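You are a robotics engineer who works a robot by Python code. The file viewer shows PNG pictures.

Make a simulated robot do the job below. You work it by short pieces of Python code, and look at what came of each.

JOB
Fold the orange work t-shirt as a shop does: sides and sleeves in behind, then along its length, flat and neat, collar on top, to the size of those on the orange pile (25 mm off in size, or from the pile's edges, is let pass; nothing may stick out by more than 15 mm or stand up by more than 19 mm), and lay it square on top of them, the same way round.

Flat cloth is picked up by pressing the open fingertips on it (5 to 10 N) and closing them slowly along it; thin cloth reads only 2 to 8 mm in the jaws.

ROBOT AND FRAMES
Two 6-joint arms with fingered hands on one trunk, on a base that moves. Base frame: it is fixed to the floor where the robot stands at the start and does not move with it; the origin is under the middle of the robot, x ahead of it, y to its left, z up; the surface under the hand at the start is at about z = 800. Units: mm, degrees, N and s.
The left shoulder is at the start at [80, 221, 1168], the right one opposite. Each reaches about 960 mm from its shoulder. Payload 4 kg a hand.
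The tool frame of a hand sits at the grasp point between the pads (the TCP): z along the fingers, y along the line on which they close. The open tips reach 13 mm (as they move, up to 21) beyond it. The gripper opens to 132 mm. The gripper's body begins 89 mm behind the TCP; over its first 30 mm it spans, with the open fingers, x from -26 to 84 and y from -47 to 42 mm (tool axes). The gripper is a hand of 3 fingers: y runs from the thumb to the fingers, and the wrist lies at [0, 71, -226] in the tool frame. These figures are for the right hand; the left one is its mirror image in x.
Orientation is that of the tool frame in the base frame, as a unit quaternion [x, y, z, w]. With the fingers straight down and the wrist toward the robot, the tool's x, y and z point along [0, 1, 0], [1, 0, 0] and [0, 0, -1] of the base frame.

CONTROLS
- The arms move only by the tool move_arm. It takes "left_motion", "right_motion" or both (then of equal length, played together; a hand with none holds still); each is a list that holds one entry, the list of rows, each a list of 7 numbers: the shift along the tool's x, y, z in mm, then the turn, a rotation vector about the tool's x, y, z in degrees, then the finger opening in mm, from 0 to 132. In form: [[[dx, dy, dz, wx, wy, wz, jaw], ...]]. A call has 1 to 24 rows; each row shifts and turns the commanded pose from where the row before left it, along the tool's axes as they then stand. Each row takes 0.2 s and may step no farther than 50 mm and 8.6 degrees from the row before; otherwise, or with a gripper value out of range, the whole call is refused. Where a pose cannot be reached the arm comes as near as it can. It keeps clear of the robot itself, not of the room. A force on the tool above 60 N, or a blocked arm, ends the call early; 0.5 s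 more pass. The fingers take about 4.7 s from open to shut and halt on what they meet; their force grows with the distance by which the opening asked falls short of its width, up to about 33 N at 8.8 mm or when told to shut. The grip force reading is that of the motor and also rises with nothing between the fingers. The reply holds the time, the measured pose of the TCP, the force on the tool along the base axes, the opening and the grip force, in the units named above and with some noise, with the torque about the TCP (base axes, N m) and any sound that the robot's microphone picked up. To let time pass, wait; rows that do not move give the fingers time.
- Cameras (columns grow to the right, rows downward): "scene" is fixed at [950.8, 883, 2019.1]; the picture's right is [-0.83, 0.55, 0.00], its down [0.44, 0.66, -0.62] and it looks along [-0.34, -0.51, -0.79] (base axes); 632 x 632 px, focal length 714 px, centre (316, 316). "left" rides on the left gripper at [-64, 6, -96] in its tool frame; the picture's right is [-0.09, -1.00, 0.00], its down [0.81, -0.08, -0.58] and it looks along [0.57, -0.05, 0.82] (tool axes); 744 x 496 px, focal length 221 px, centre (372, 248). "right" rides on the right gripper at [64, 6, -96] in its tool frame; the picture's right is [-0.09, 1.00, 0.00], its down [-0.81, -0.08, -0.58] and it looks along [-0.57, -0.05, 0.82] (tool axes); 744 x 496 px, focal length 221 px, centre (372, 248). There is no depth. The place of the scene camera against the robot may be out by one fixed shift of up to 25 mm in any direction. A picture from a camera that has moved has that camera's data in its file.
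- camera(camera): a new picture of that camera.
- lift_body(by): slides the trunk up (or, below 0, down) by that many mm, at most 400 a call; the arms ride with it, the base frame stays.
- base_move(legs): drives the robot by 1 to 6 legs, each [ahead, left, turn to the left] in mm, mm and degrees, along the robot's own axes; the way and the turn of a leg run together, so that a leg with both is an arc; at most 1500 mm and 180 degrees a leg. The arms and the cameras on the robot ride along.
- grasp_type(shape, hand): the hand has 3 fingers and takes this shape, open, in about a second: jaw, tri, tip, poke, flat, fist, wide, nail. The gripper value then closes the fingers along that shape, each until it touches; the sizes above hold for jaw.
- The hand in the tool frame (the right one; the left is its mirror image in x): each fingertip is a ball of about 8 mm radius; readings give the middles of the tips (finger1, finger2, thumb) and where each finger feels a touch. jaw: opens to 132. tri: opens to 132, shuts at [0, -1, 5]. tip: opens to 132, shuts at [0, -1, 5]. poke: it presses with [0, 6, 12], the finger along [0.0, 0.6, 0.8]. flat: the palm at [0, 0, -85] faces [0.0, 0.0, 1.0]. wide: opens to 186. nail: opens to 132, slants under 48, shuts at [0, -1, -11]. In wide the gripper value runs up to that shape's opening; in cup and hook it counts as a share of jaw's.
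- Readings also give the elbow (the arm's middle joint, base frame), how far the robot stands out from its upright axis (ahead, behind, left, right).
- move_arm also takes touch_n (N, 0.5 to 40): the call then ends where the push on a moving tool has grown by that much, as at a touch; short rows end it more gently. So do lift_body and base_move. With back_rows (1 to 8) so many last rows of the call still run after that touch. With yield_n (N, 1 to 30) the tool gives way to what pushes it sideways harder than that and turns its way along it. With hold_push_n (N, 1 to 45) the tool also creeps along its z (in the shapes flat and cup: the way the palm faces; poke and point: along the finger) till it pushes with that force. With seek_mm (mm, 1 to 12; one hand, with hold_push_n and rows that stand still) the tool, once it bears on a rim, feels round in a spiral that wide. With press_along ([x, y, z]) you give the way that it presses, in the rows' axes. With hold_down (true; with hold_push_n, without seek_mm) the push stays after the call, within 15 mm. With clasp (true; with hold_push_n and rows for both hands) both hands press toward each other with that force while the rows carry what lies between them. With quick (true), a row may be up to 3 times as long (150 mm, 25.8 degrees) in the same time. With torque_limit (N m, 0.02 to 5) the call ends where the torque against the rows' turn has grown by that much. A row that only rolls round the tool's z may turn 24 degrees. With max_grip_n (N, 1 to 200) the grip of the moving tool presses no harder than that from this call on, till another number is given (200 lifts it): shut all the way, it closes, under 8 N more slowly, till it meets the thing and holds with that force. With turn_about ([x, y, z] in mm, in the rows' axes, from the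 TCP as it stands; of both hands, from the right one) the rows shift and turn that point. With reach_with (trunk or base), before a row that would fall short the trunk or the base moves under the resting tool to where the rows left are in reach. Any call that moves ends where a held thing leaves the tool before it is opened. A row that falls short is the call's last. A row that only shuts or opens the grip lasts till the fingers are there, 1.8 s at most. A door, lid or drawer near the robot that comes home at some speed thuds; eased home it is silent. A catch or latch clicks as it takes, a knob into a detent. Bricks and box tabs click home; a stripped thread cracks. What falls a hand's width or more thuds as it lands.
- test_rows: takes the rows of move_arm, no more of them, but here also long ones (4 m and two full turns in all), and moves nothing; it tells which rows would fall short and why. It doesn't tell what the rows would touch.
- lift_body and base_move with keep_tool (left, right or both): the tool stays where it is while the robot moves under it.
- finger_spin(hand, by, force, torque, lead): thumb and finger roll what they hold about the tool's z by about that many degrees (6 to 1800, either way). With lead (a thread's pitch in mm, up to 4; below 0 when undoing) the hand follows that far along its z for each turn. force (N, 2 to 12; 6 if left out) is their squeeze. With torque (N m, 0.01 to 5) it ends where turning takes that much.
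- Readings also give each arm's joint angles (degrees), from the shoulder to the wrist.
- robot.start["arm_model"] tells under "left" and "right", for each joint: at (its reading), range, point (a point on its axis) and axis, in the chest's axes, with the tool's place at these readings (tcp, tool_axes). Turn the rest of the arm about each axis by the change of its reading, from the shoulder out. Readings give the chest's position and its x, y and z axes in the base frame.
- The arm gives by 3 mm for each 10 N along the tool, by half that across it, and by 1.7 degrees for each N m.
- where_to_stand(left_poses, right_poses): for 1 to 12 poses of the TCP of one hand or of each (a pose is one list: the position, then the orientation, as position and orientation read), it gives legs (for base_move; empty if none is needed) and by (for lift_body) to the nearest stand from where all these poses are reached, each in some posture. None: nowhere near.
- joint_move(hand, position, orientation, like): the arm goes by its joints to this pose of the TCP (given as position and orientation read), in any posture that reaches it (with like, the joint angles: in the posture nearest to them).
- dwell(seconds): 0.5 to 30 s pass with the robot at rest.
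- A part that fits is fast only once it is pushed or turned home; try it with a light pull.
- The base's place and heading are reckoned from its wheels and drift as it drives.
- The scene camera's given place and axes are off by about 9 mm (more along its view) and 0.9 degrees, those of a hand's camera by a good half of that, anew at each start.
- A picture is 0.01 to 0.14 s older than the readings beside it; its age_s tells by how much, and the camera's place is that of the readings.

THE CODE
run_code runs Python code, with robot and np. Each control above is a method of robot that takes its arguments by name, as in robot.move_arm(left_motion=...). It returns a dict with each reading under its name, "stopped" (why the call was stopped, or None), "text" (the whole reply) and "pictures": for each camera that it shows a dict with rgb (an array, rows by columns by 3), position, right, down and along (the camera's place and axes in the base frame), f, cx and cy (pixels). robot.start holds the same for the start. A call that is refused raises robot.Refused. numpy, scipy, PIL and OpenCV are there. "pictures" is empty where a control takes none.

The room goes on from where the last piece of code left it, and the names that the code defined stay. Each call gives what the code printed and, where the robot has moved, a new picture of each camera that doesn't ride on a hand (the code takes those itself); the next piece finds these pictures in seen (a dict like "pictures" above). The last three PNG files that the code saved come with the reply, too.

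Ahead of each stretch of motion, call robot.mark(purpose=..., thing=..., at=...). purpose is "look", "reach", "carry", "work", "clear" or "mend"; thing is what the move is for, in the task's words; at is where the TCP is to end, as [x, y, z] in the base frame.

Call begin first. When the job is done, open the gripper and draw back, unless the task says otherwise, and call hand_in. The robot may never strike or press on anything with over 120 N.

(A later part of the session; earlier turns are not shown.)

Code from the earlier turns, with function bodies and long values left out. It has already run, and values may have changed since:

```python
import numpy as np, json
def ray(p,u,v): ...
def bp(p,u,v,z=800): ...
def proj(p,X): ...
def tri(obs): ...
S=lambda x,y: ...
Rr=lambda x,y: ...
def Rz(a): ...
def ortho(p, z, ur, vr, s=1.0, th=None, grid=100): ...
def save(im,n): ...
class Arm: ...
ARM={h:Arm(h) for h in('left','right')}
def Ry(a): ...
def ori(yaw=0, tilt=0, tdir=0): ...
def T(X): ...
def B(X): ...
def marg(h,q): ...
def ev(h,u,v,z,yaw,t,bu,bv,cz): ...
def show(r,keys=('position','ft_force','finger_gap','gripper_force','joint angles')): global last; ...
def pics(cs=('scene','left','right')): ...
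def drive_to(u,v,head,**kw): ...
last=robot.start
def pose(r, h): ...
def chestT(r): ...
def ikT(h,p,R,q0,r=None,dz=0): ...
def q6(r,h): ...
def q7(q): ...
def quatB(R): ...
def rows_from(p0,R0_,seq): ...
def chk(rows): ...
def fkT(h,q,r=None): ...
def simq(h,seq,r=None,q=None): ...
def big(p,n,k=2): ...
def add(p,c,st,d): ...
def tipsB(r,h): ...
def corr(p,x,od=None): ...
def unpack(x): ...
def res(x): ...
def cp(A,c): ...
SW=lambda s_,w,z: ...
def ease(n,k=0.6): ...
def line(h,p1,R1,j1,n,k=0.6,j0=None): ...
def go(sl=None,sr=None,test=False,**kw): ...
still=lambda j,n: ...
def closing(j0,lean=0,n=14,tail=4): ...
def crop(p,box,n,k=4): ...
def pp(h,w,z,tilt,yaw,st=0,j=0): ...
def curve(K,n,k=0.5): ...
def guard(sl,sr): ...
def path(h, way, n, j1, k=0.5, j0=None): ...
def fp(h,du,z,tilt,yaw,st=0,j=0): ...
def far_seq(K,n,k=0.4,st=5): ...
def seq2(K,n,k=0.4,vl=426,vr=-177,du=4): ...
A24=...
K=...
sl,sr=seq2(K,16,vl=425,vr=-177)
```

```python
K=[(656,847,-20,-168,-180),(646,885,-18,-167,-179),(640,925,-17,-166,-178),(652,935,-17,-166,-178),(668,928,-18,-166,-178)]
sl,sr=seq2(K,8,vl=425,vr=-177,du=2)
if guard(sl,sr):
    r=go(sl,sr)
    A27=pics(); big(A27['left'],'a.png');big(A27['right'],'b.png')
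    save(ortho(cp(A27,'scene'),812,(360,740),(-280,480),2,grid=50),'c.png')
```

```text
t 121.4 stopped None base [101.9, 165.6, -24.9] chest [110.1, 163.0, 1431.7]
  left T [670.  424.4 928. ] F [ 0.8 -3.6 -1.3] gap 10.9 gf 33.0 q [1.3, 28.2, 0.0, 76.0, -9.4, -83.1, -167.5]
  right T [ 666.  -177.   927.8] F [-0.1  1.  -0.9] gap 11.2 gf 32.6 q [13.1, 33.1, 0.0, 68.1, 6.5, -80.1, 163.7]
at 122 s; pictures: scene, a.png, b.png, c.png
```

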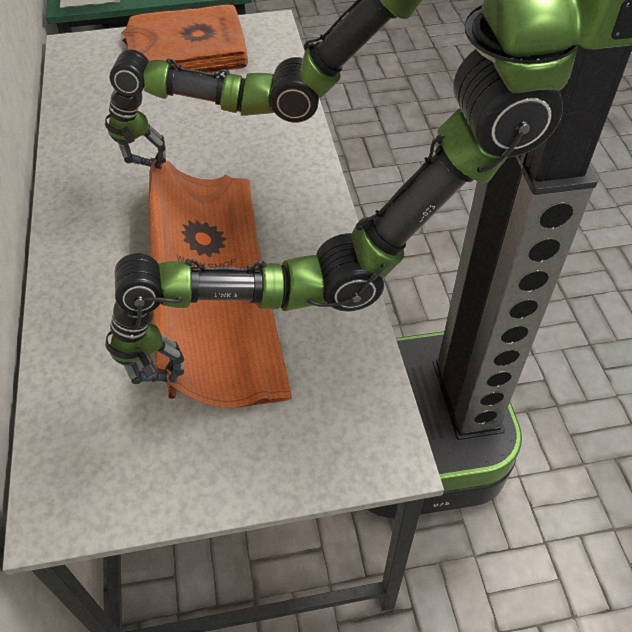

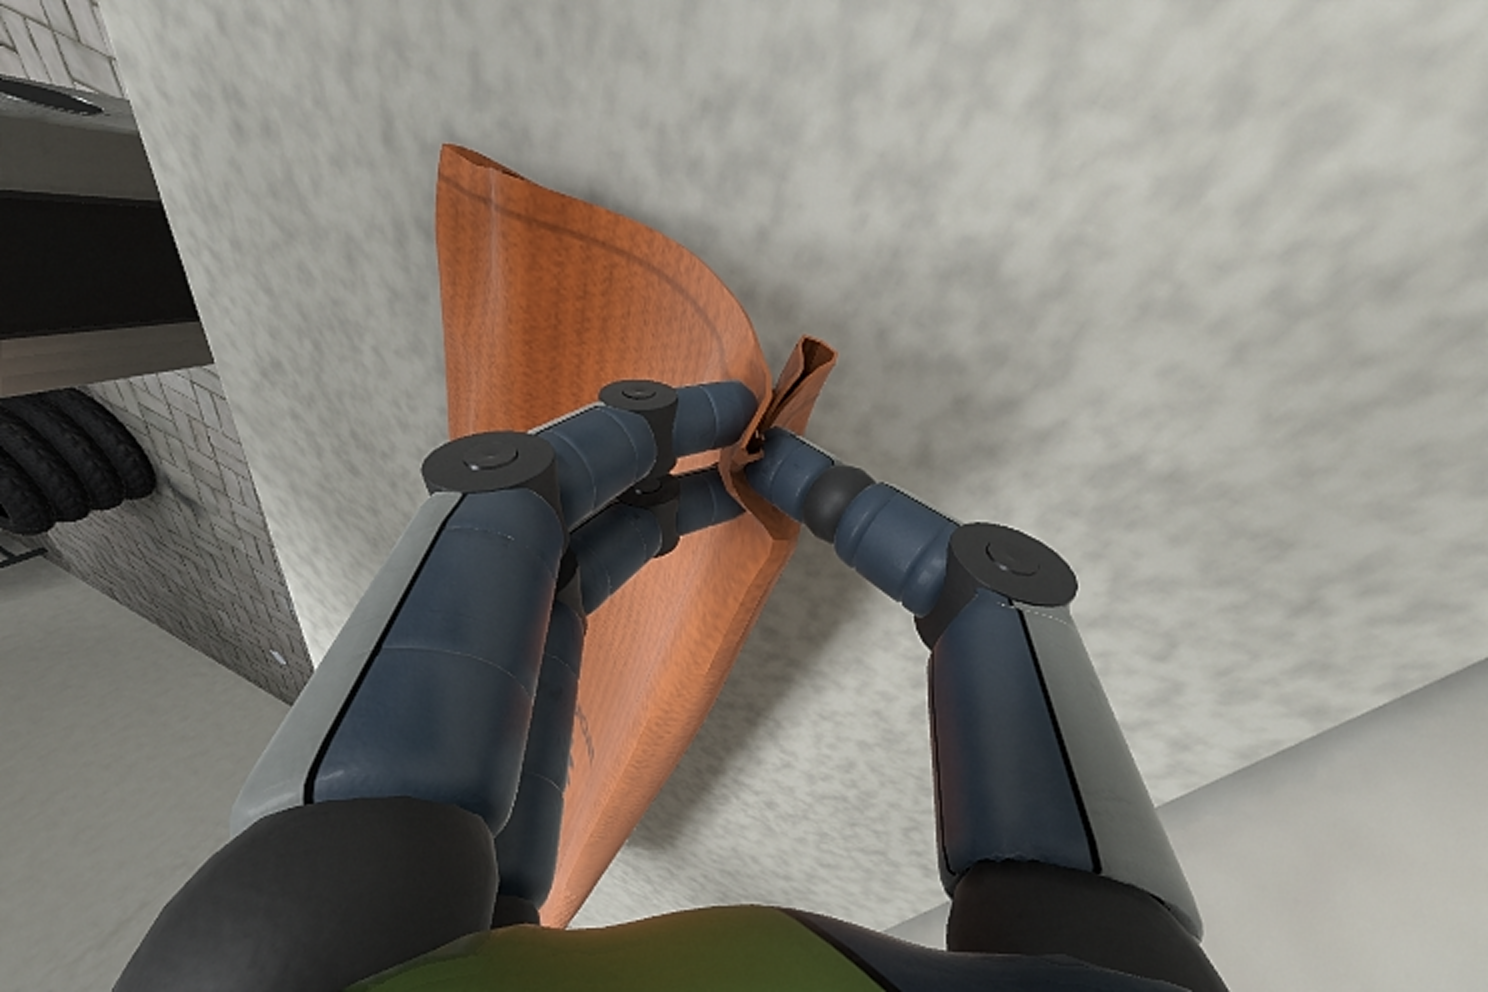

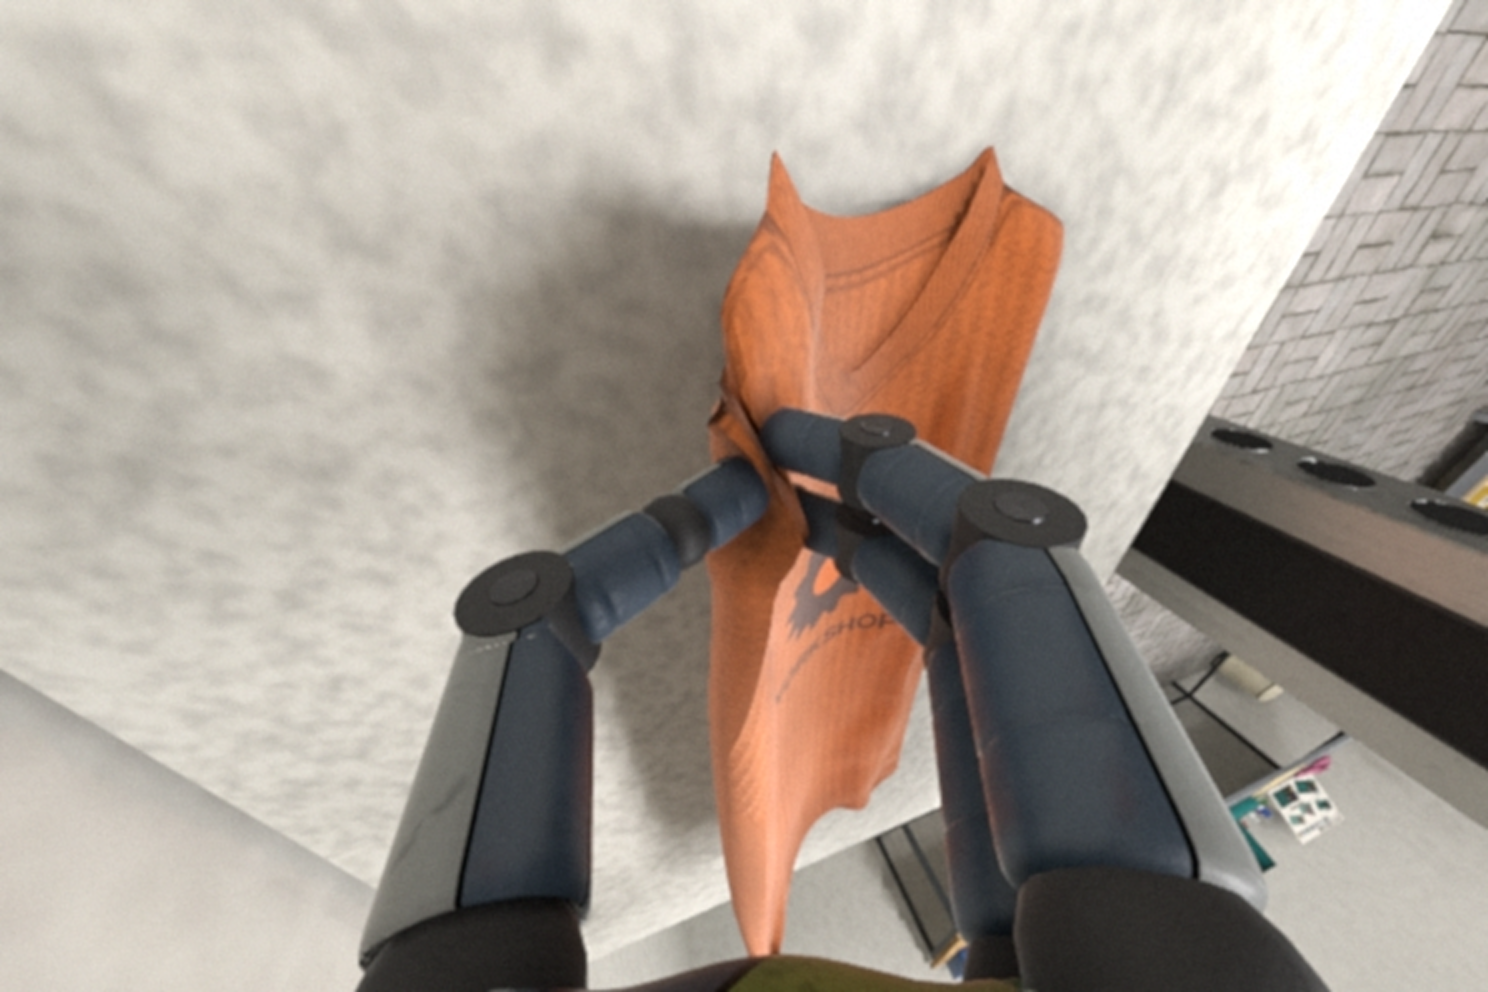

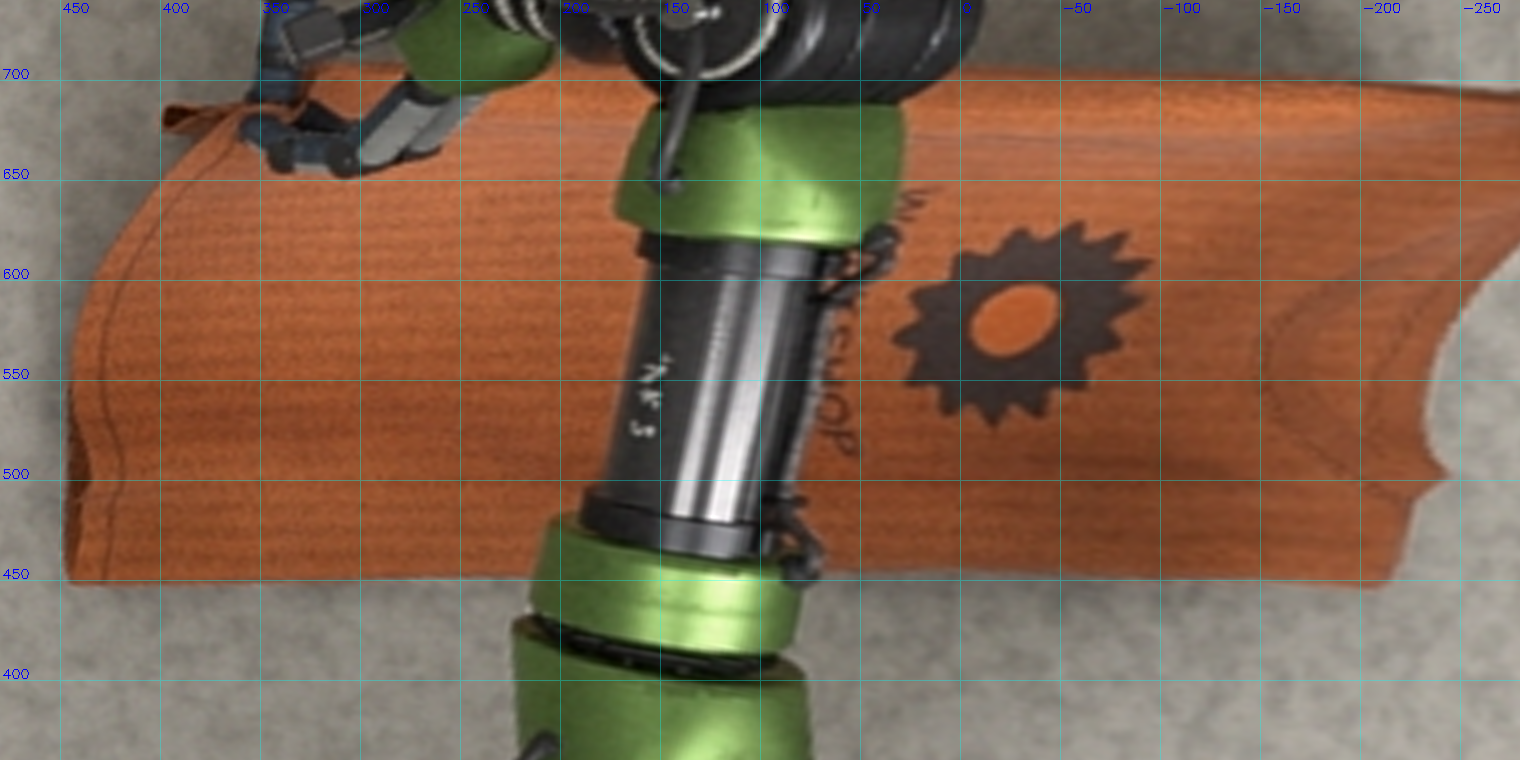

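```python
K=[(668,928,-18,-166,-178),(668,890,-19,-167,-179),(676,855,-20,-168,-180),(697,834,-19,-168,-180),(716,825,-16,-168,-180)]
sl,sr=seq2(K,10,vl=425,vr=-177,du=2)
if guard(sl,sr):
    r=go(sl,sr)
    A28=pics(); big(A28['left'],'a.png');big(A28['right'],'b.png')
    save(ortho(cp(A28,'scene'),812,(400,780),(-280,480),2,grid=50),'c.png')
```

```text
t 125.0 stopped None base [101.9, 165.6, -24.9] chest [110.0, 163.2, 1431.7]
  left T [718.6 424.9 824.4] F [ 0.5 -3.5 -0.7] gap 10.9 gf 32.7 q [1.7, 38.2, 0.0, 41.6, -9.0, -56.7, -165.9]
  right T [ 716.6 -177.1  824.7] F [-0.4  1.   0. ] gap 11.2 gf 33.3 q [12.0, 49.8, 0.0, 19.9, 7.9, -46.0, 162.0]
at 125 s; pictures: scene, a.png, b.png, c.png
```

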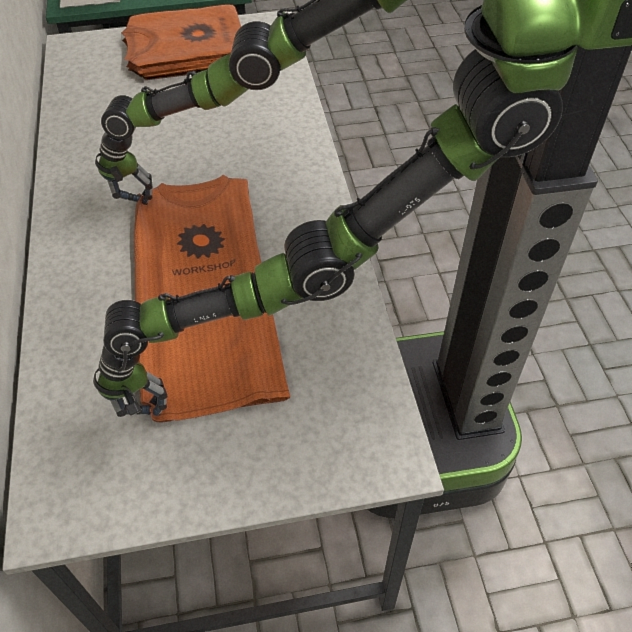

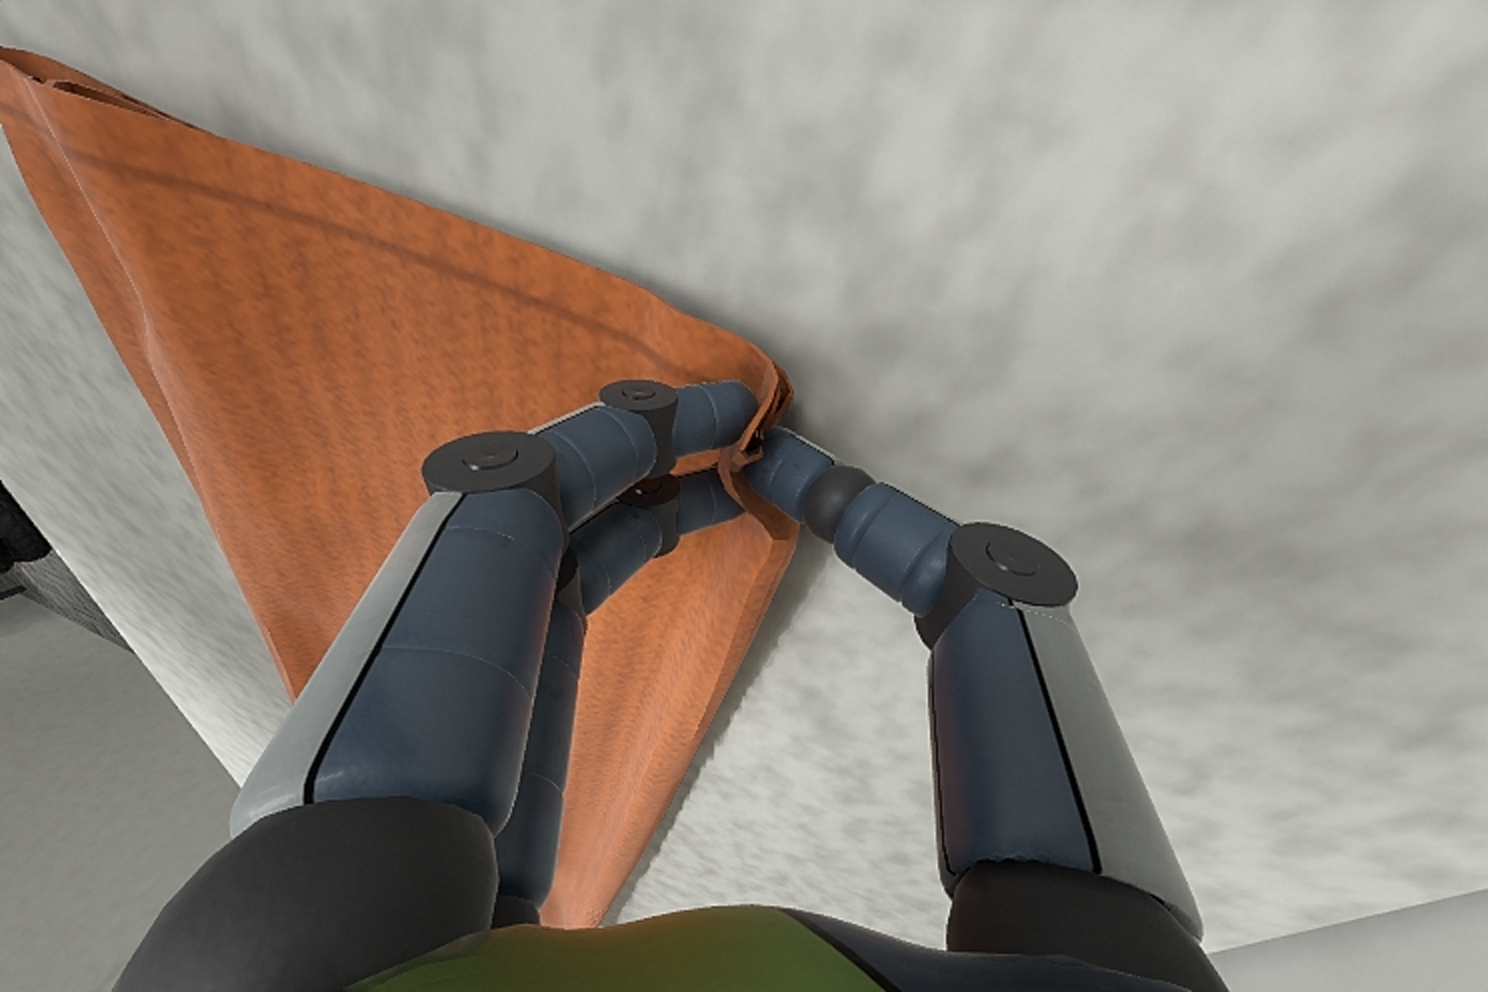

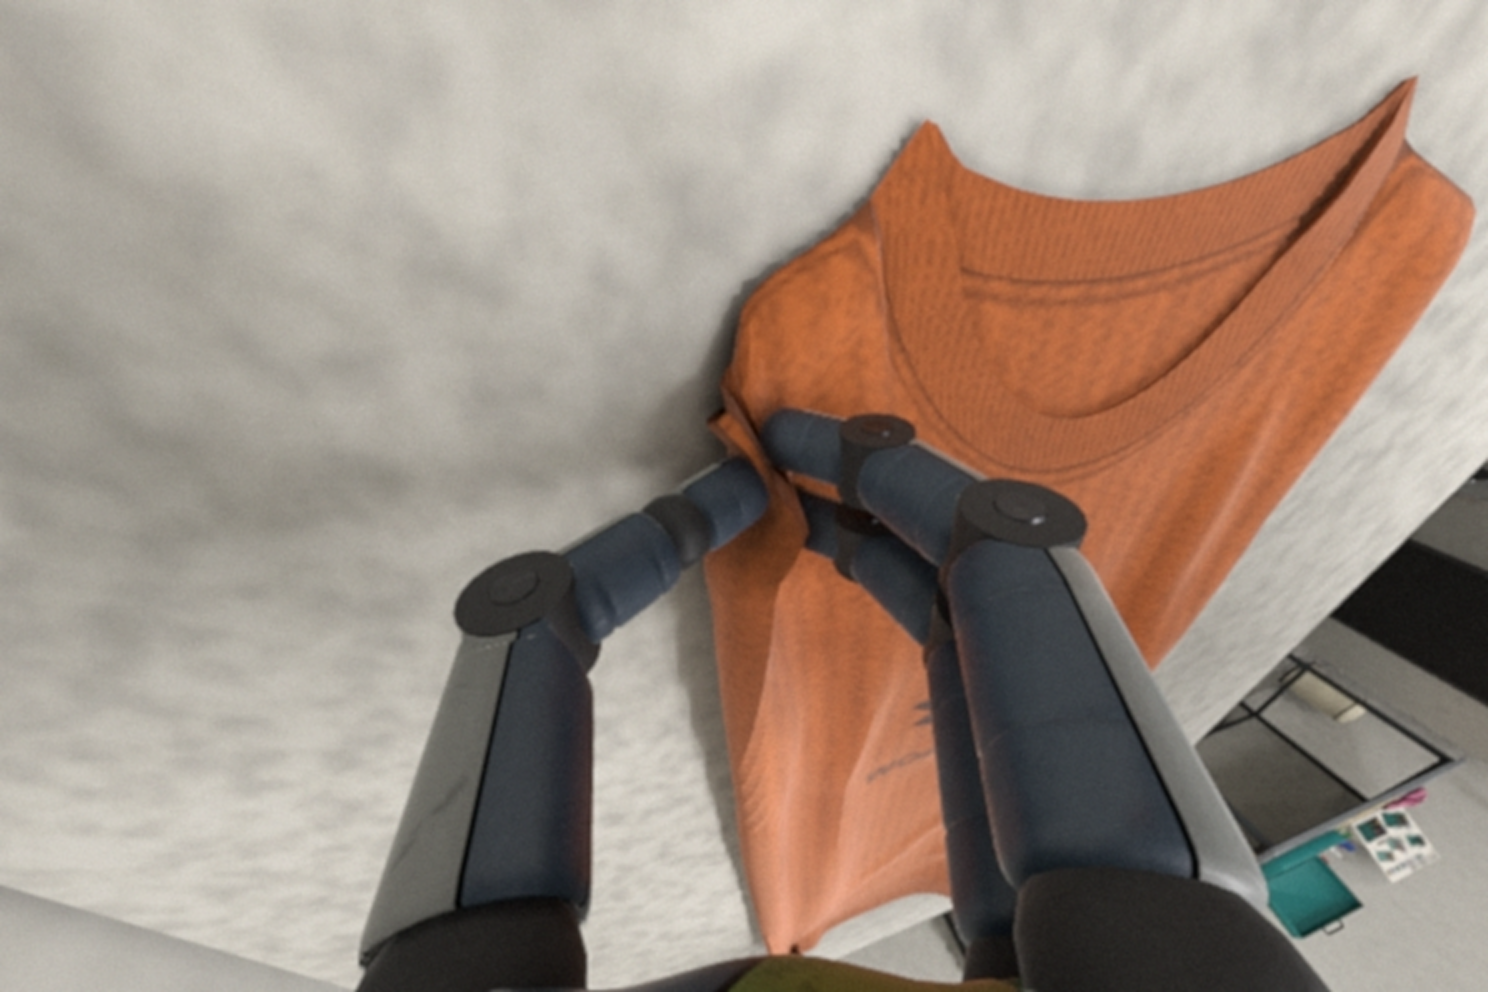

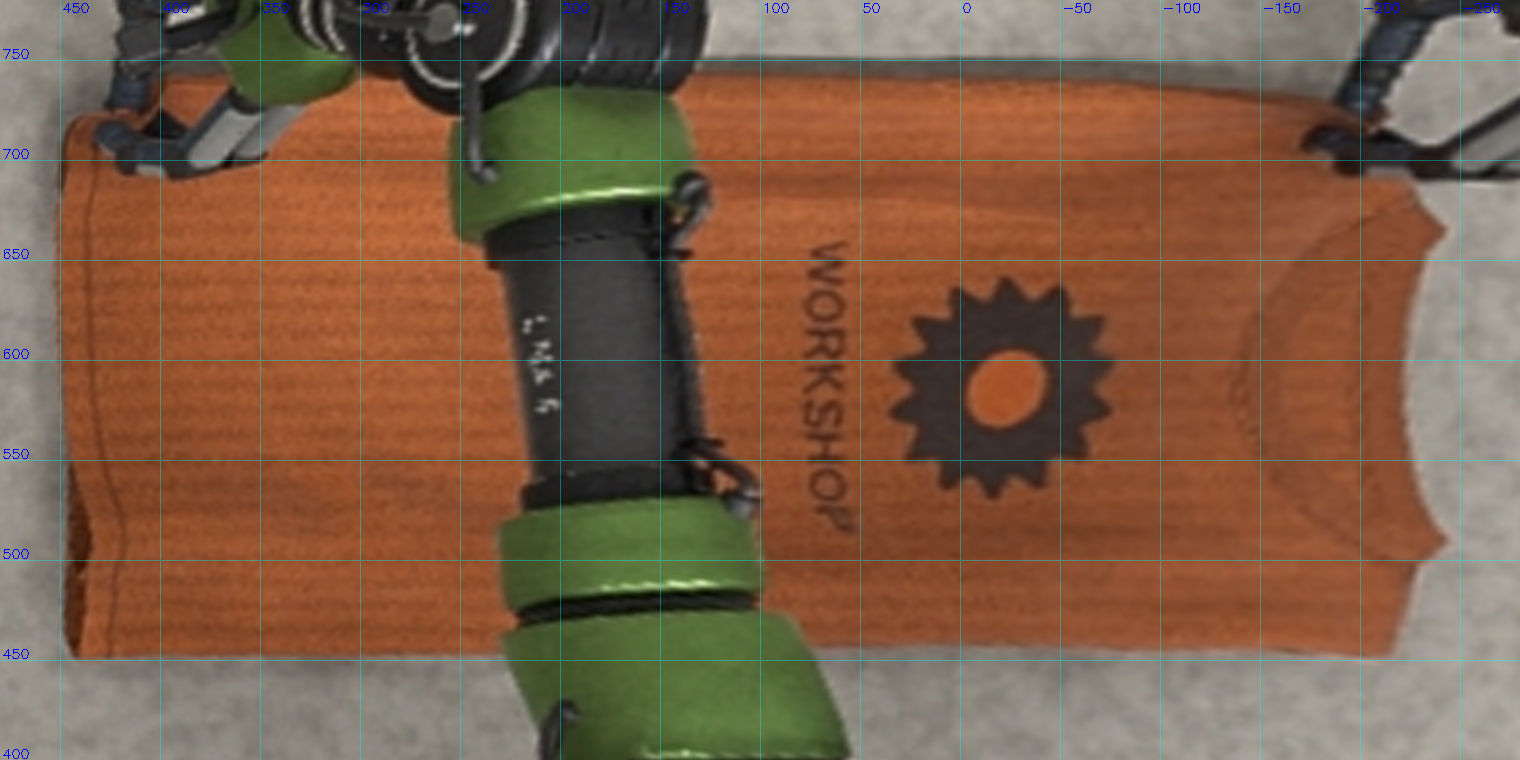

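```python
crop(A28['left'],(0,0,200,200),'a.png',5)
crop(A28['scene'],(130,340,310,440),'b.png',8)
crop(A24['scene'],(220,320,350,420),'c.png',8)
```

```text
at 125 s; pictures: a.png, b.png, c.png
```

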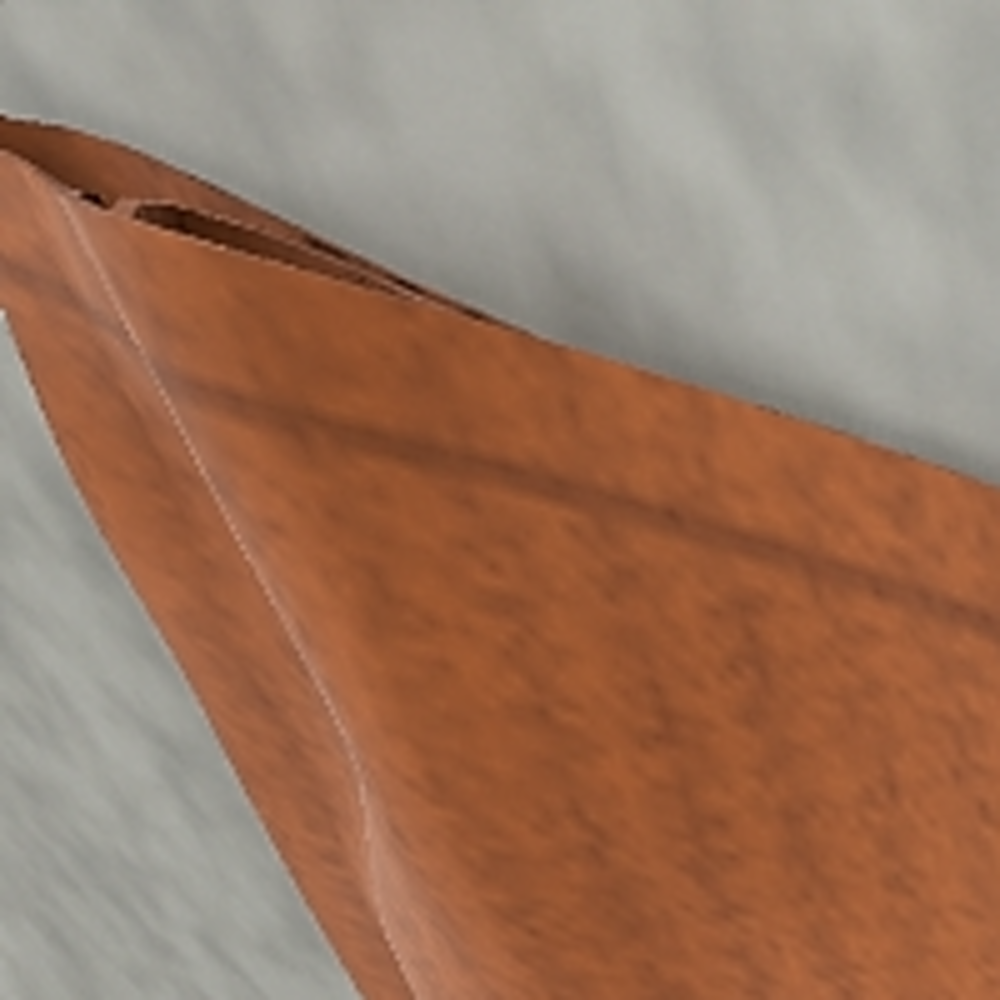

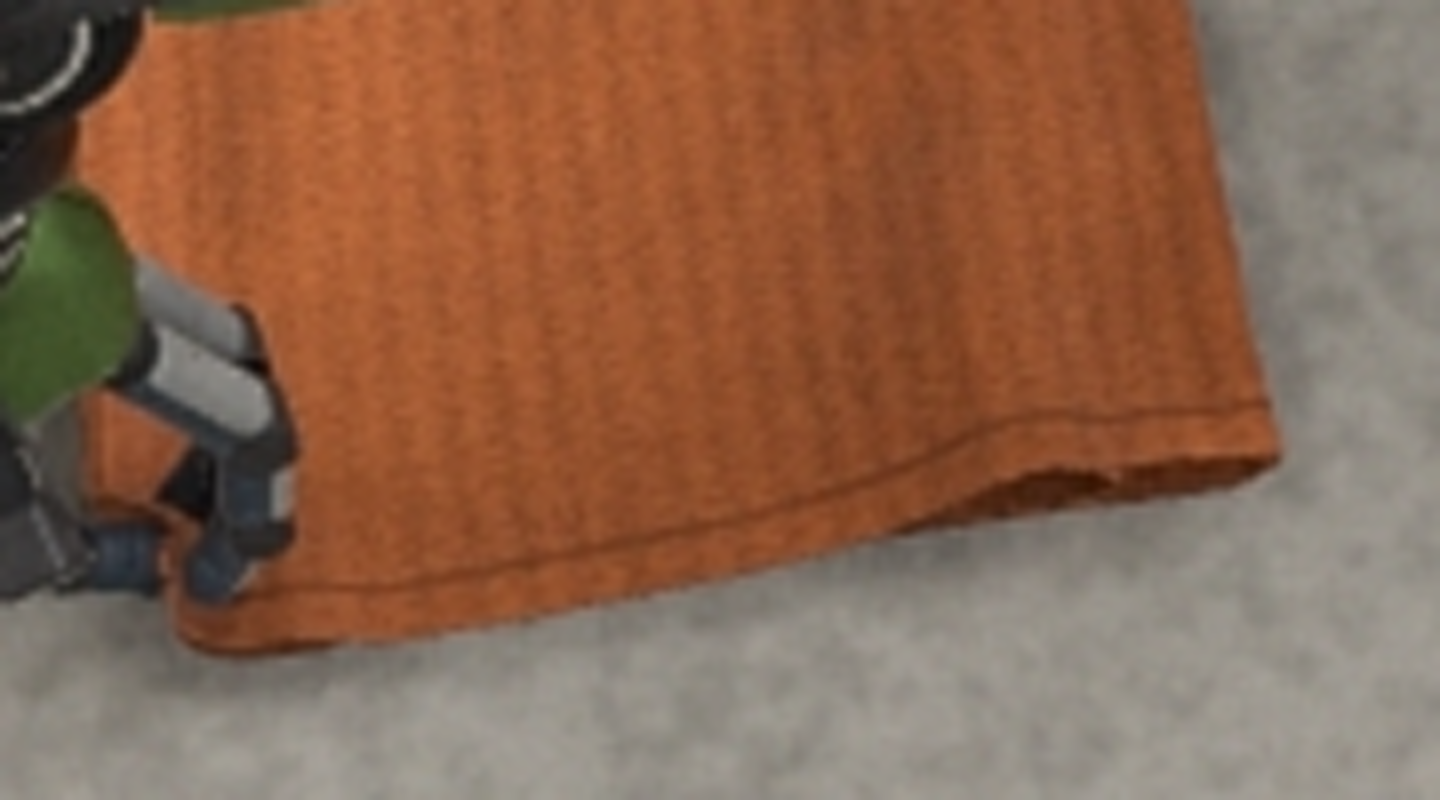

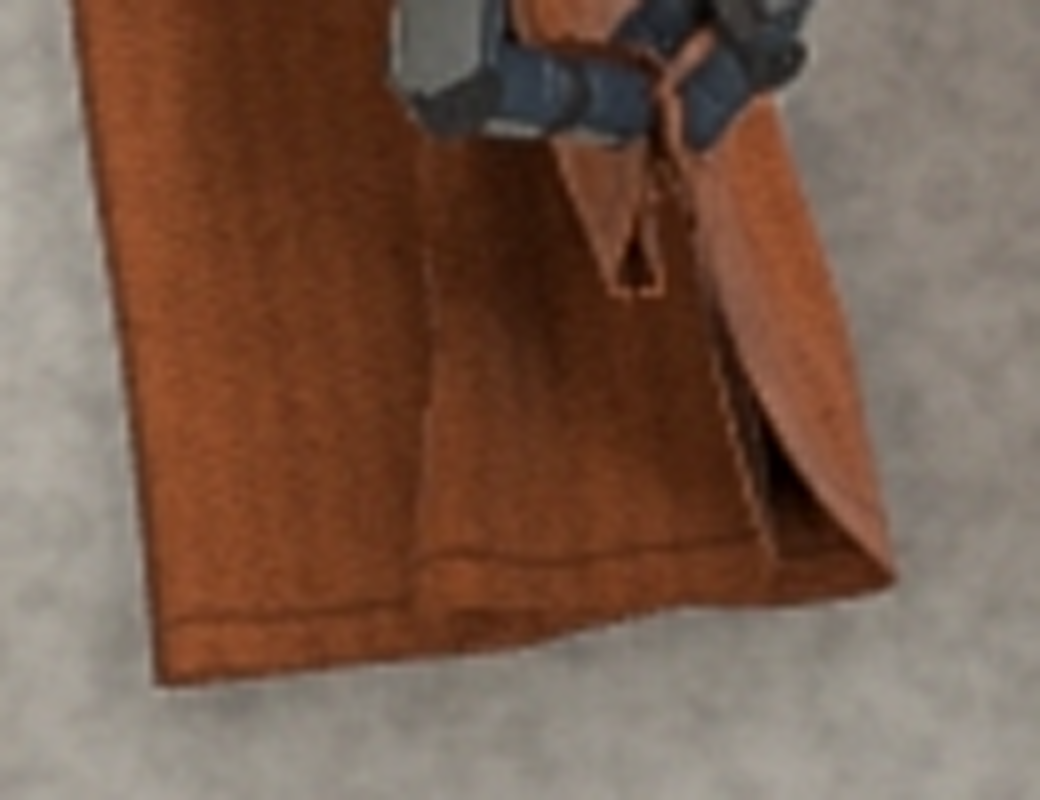

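```python
pl,Rl=pose(last,'left');pr,Rr_=pose(last,'right')
robot.mark(purpose='clear',thing='orange work t-shirt: let go of the far fold',at=B(pl+[0,0,90]).round().tolist())
sl=line('left',pl+[2,0,5],ori(-168,-14),34,6,j0=12); sr=line('right',pr+[2,0,5],ori(-180,-14),34,6,j0=12)
for i,dz in enumerate((10,30,58,85)):
    sl.append((pl+[2-3*i,0,5+dz],ori(-167,-14+3*i),34+5*(i+1))); sr.append((pr+[2-3*i,0,5+dz],ori(-178,-14+3*i),34+5*(i+1)))
if guard(sl,sr):
    r=go(sl,sr)
    A29=pics(); big(A29['left'],'a.png');big(A29['right'],'b.png')
    save(ortho(cp(A29,'scene'),812,(400,780),(-280,480),2,grid=50),'c.png')
```

```text
t 127.7 stopped None base [101.9, 165.6, -24.9] chest [109.3, 163.4, 1431.7]
  left T [710.5 425.5 915. ] F [ 1.4 -3.1 -1.5] gap 53.4 gf 0.1 q [1.5, 25.7, 0.0, 76.8, -9.2, -68.4, -166.4]
  right T [ 707.2 -176.4  915.5] F [-0.6 -0.1 -0.5] gap 53.0 gf 0.0 q [13.4, 30.7, 0.0, 68.9, 10.9, -66.2, 161.3]
at 128 s; pictures: scene, a.png, b.png, c.png
```

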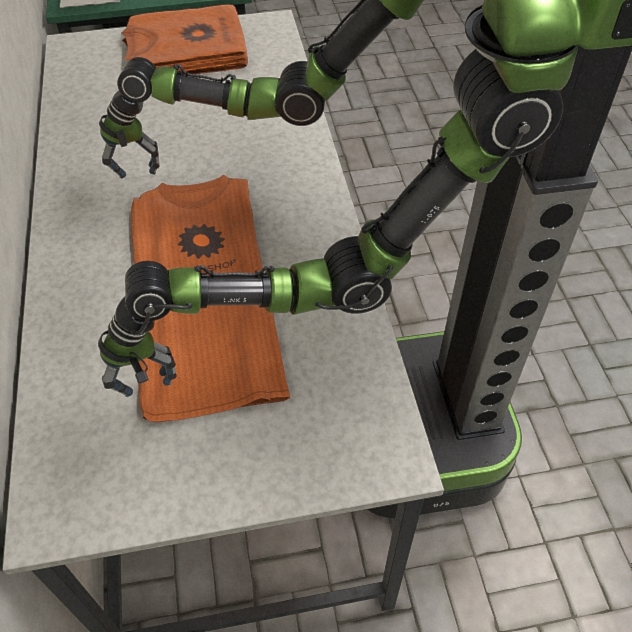

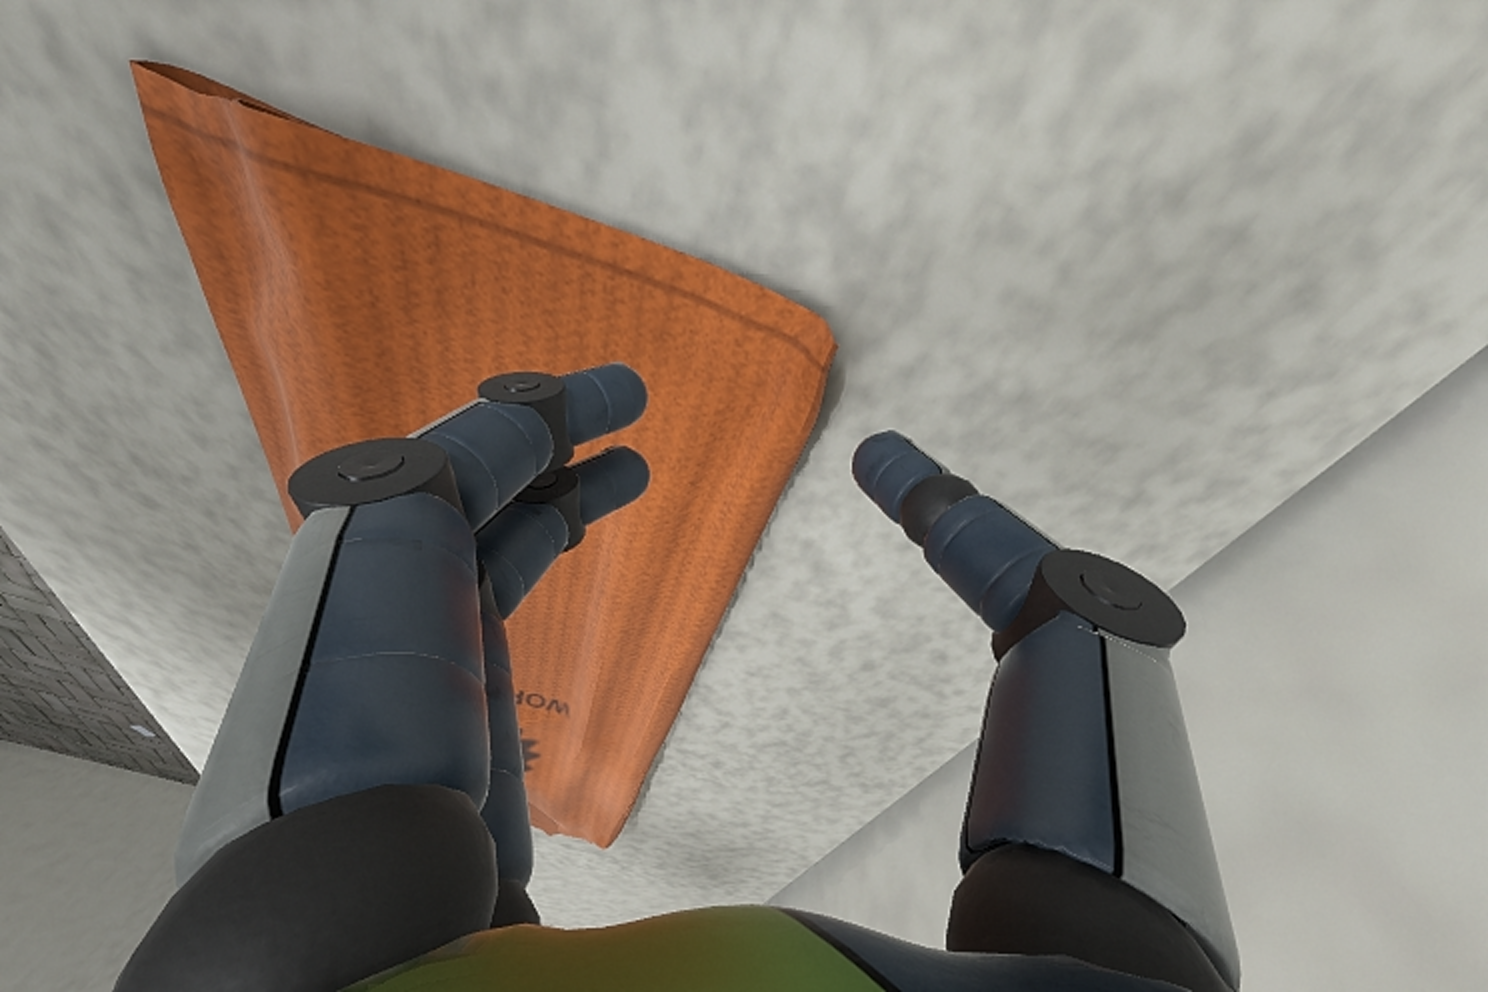

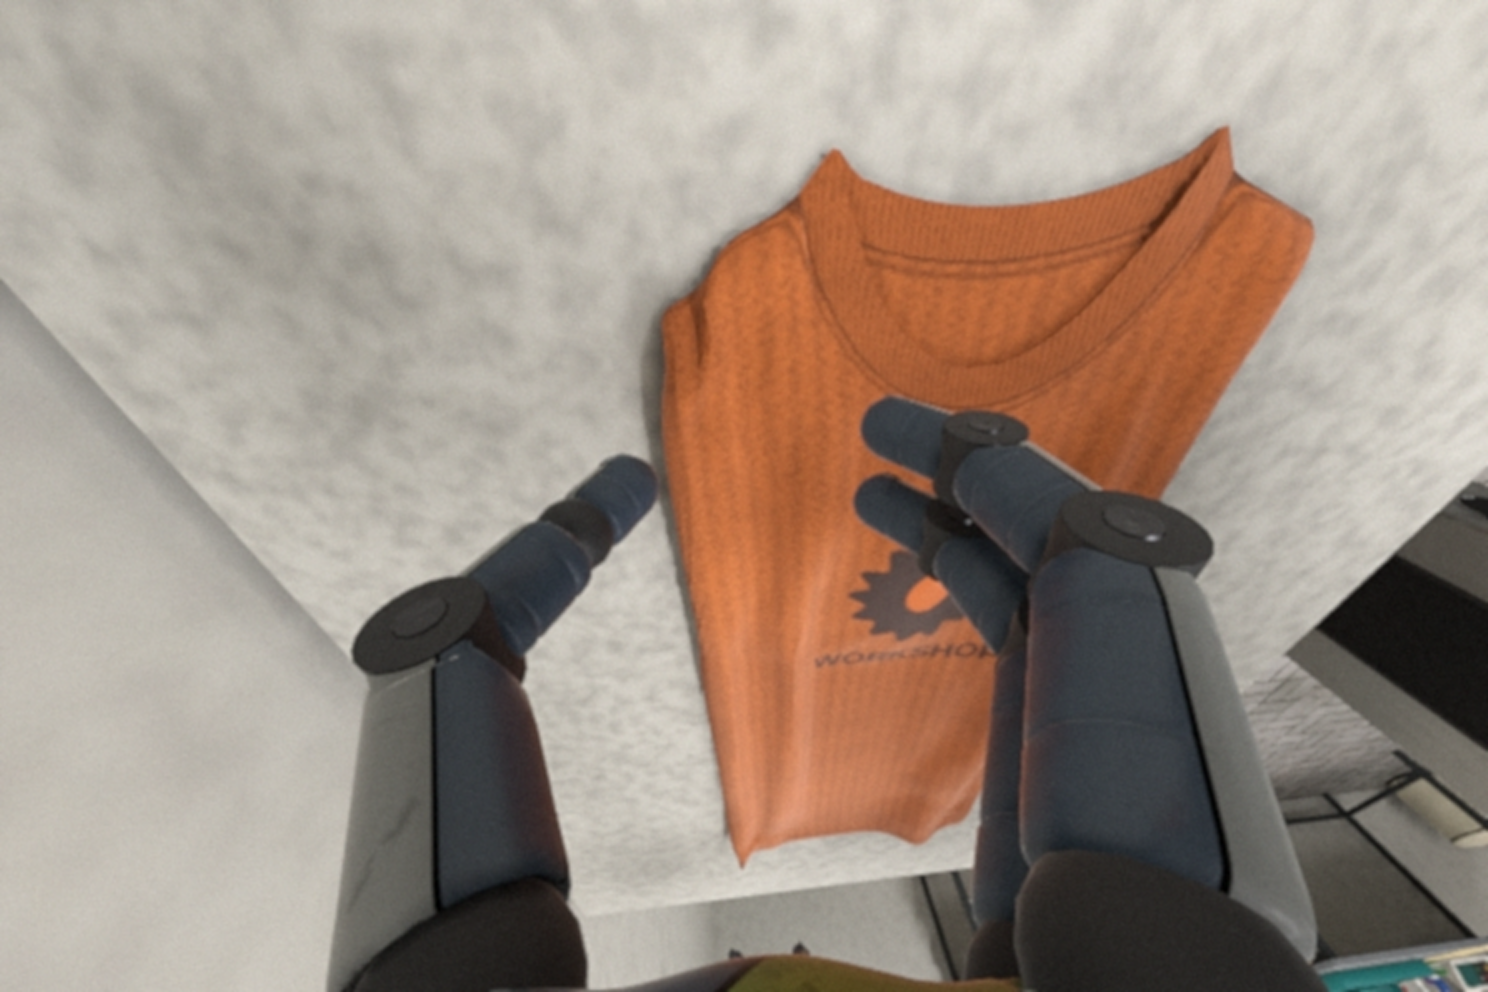

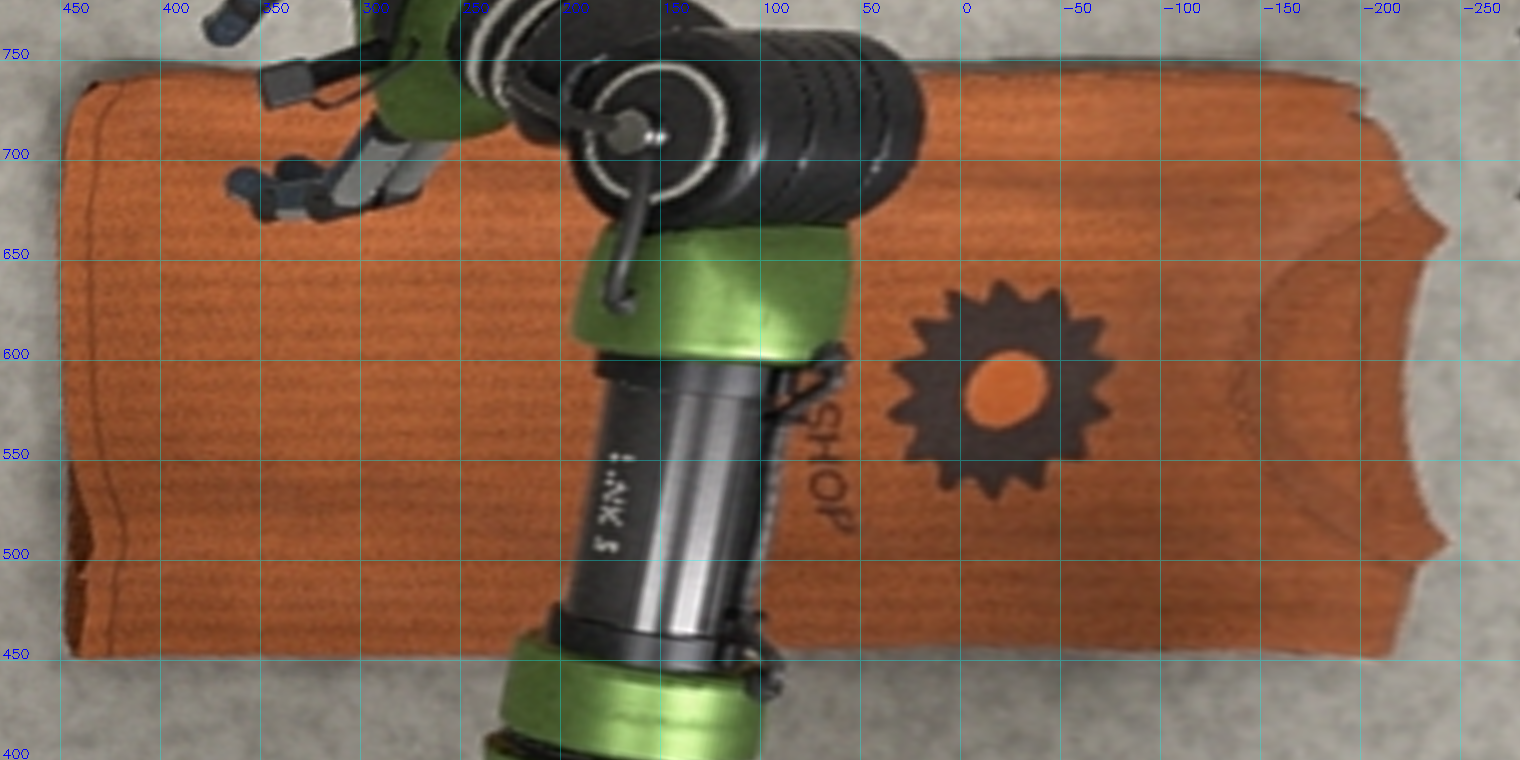

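```python
def segd(a,b,c,d):
    s_=np.linspace(0,1,12)[:,None]; X=a+(b-a)*s_; Y=c+(d-c)*s_
    return np.linalg.norm(X[:,None]-Y[None],axis=2).min()
def stance(bu,bv,hd,cz,pl,Rl,pr,Rr,qs):
    Q=Rz(np.radians(hd)); c=np.array([bu,bv,cz]); o={};ch={}
    for h,p,R in(('left',pl,Rl),('right',pr,Rr)):
        q,e=ARM[h].ik(Q.T@(np.array(p)-c),Q.T@R,qs[h]); t,_,pts=ARM[h].fk(q,True)
        o[h]=(marg(h,q)-e,q); ch[h]=[c+Q@x for x in (pts[1],pts[2],pts[4],t)]
    d=min(segd(ch['left'][i],ch['left'][i+1],ch['right'][j],ch['right'][j+1]) for i in range(3) for j in range(3))
    return o,d,ch
def pair(u,v,z,yaw,tilt,half=115):
    a=np.radians(yaw); side=np.array([-np.sin(a),np.cos(a),0]); c=np.array([u,v,z],float); R=ori(yaw,tilt,yaw)
    return c+side*half,R,c-side*half,R
qs={'left':np.array([0,20,70,-30,-90,-60.]),'right':np.array([0,20,70,30,-90,60.])}
res_=[]
for bu in (30,70):
 for bv in (150,230,310):
  for hd in (-30,-45):
   for cz in (1432,):
    o,d,ch=stance(bu,bv,hd,cz,*pair(599,119,816,-90,0),qs)
    o2,d2,_=stance(bu,bv,hd,cz,*pair(599,-20,980,-90,25),qs)
    o3,d3,_=stance(bu,bv,hd,cz,*pair(599,-180,1140,-90,50),qs)
    print(bu,bv,hd,cz,[(round(x['left'][0]),round(x['right'][0]),round(y)) for x,y in((o,d),(o2,d2),(o3,d3))],o['left'][1].round(),o['right'][1].round())
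```

```text
30 150 -30 1432 [(17, 37, 119), (1, 3, 119), (2, -83, 130)] [  3.  33.  46. -35. -98. -63.] [-45.  22.  65.  40. -78.  99.]
30 150 -45 1432 [(13, 40, 98), (-19, 7, 114), (-25, -56, 135)] [  22.   22.   64.  -37. -102.  -70.] [-56.  33.  46.  41. -75.  92.]
30 230 -30 1432 [(9, 30, 164), (6, 0, 136), (12, -73, 147)] [ -3.  51.  12. -32. -88. -48.] [-36.  19.  69.  40. -85.  93.]
30 230 -45 1432 [(12, 33, 127), (-8, 5, 134), (1, -46, 143)] [  14.   30.   52.  -34. -103.  -61.] [-48.  31.  51.  41. -82.  87.]
30 310 -30 1432 [(-24, 24, 171), (18, -8, 156), (4, -60, 173)] [ -9.  53.  12. -30. -89. -44.] [-26.  19.  69.  40. -91.  86.]
30 310 -45 1432 [(18, 28, 160), (3, 3, 150), (11, -31, 155)] [  8.  43.  28. -31. -97. -49.] [-40.  31.  50.  40. -87.  80.]
70 150 -30 1432 [(11, 35, 117), (-16, 1, 129), (-10, -95, 148)] [   2.   25.   60.  -35. -104.  -64.] [-46.  15.  75.  39. -80. 102.]
70 150 -45 1432 [(10, 36, 101), (-34, 4, 124), (-39, -74, 148)] [  20.   15.   74.  -37. -105.  -70.] [-57.  24.  61.  40. -79.  96.]
70 230 -30 1432 [(13, 28, 146), (0, -11, 145), (6, -85, 161)] [  -6.   35.   43.  -32. -102.  -55.] [-36.  12.  78.  40. -87.  95.]
70 230 -45 1432 [(7, 30, 130), (-26, 1, 145), (-11, -64, 154)] [  12.   22.   64.  -34. -108.  -61.] [-48.  22.  64.  40. -85.  90.]
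70 310 -30 1432 [(-2, 22, 177), (8, -21, 160), (20, -72, 176)] [-11.  52.  12. -29. -91. -42.] [-26.  12.  79.  40. -93.  88.]
70 310 -45 1432 [(9, 24, 156), (-7, -2, 159), (6, -49, 163)] [   5.   33.   47.  -31. -106.  -52.] [-39.  23.  64.  40. -91.  83.]
at 128 s; pictures: none, as the robot has not moved
```

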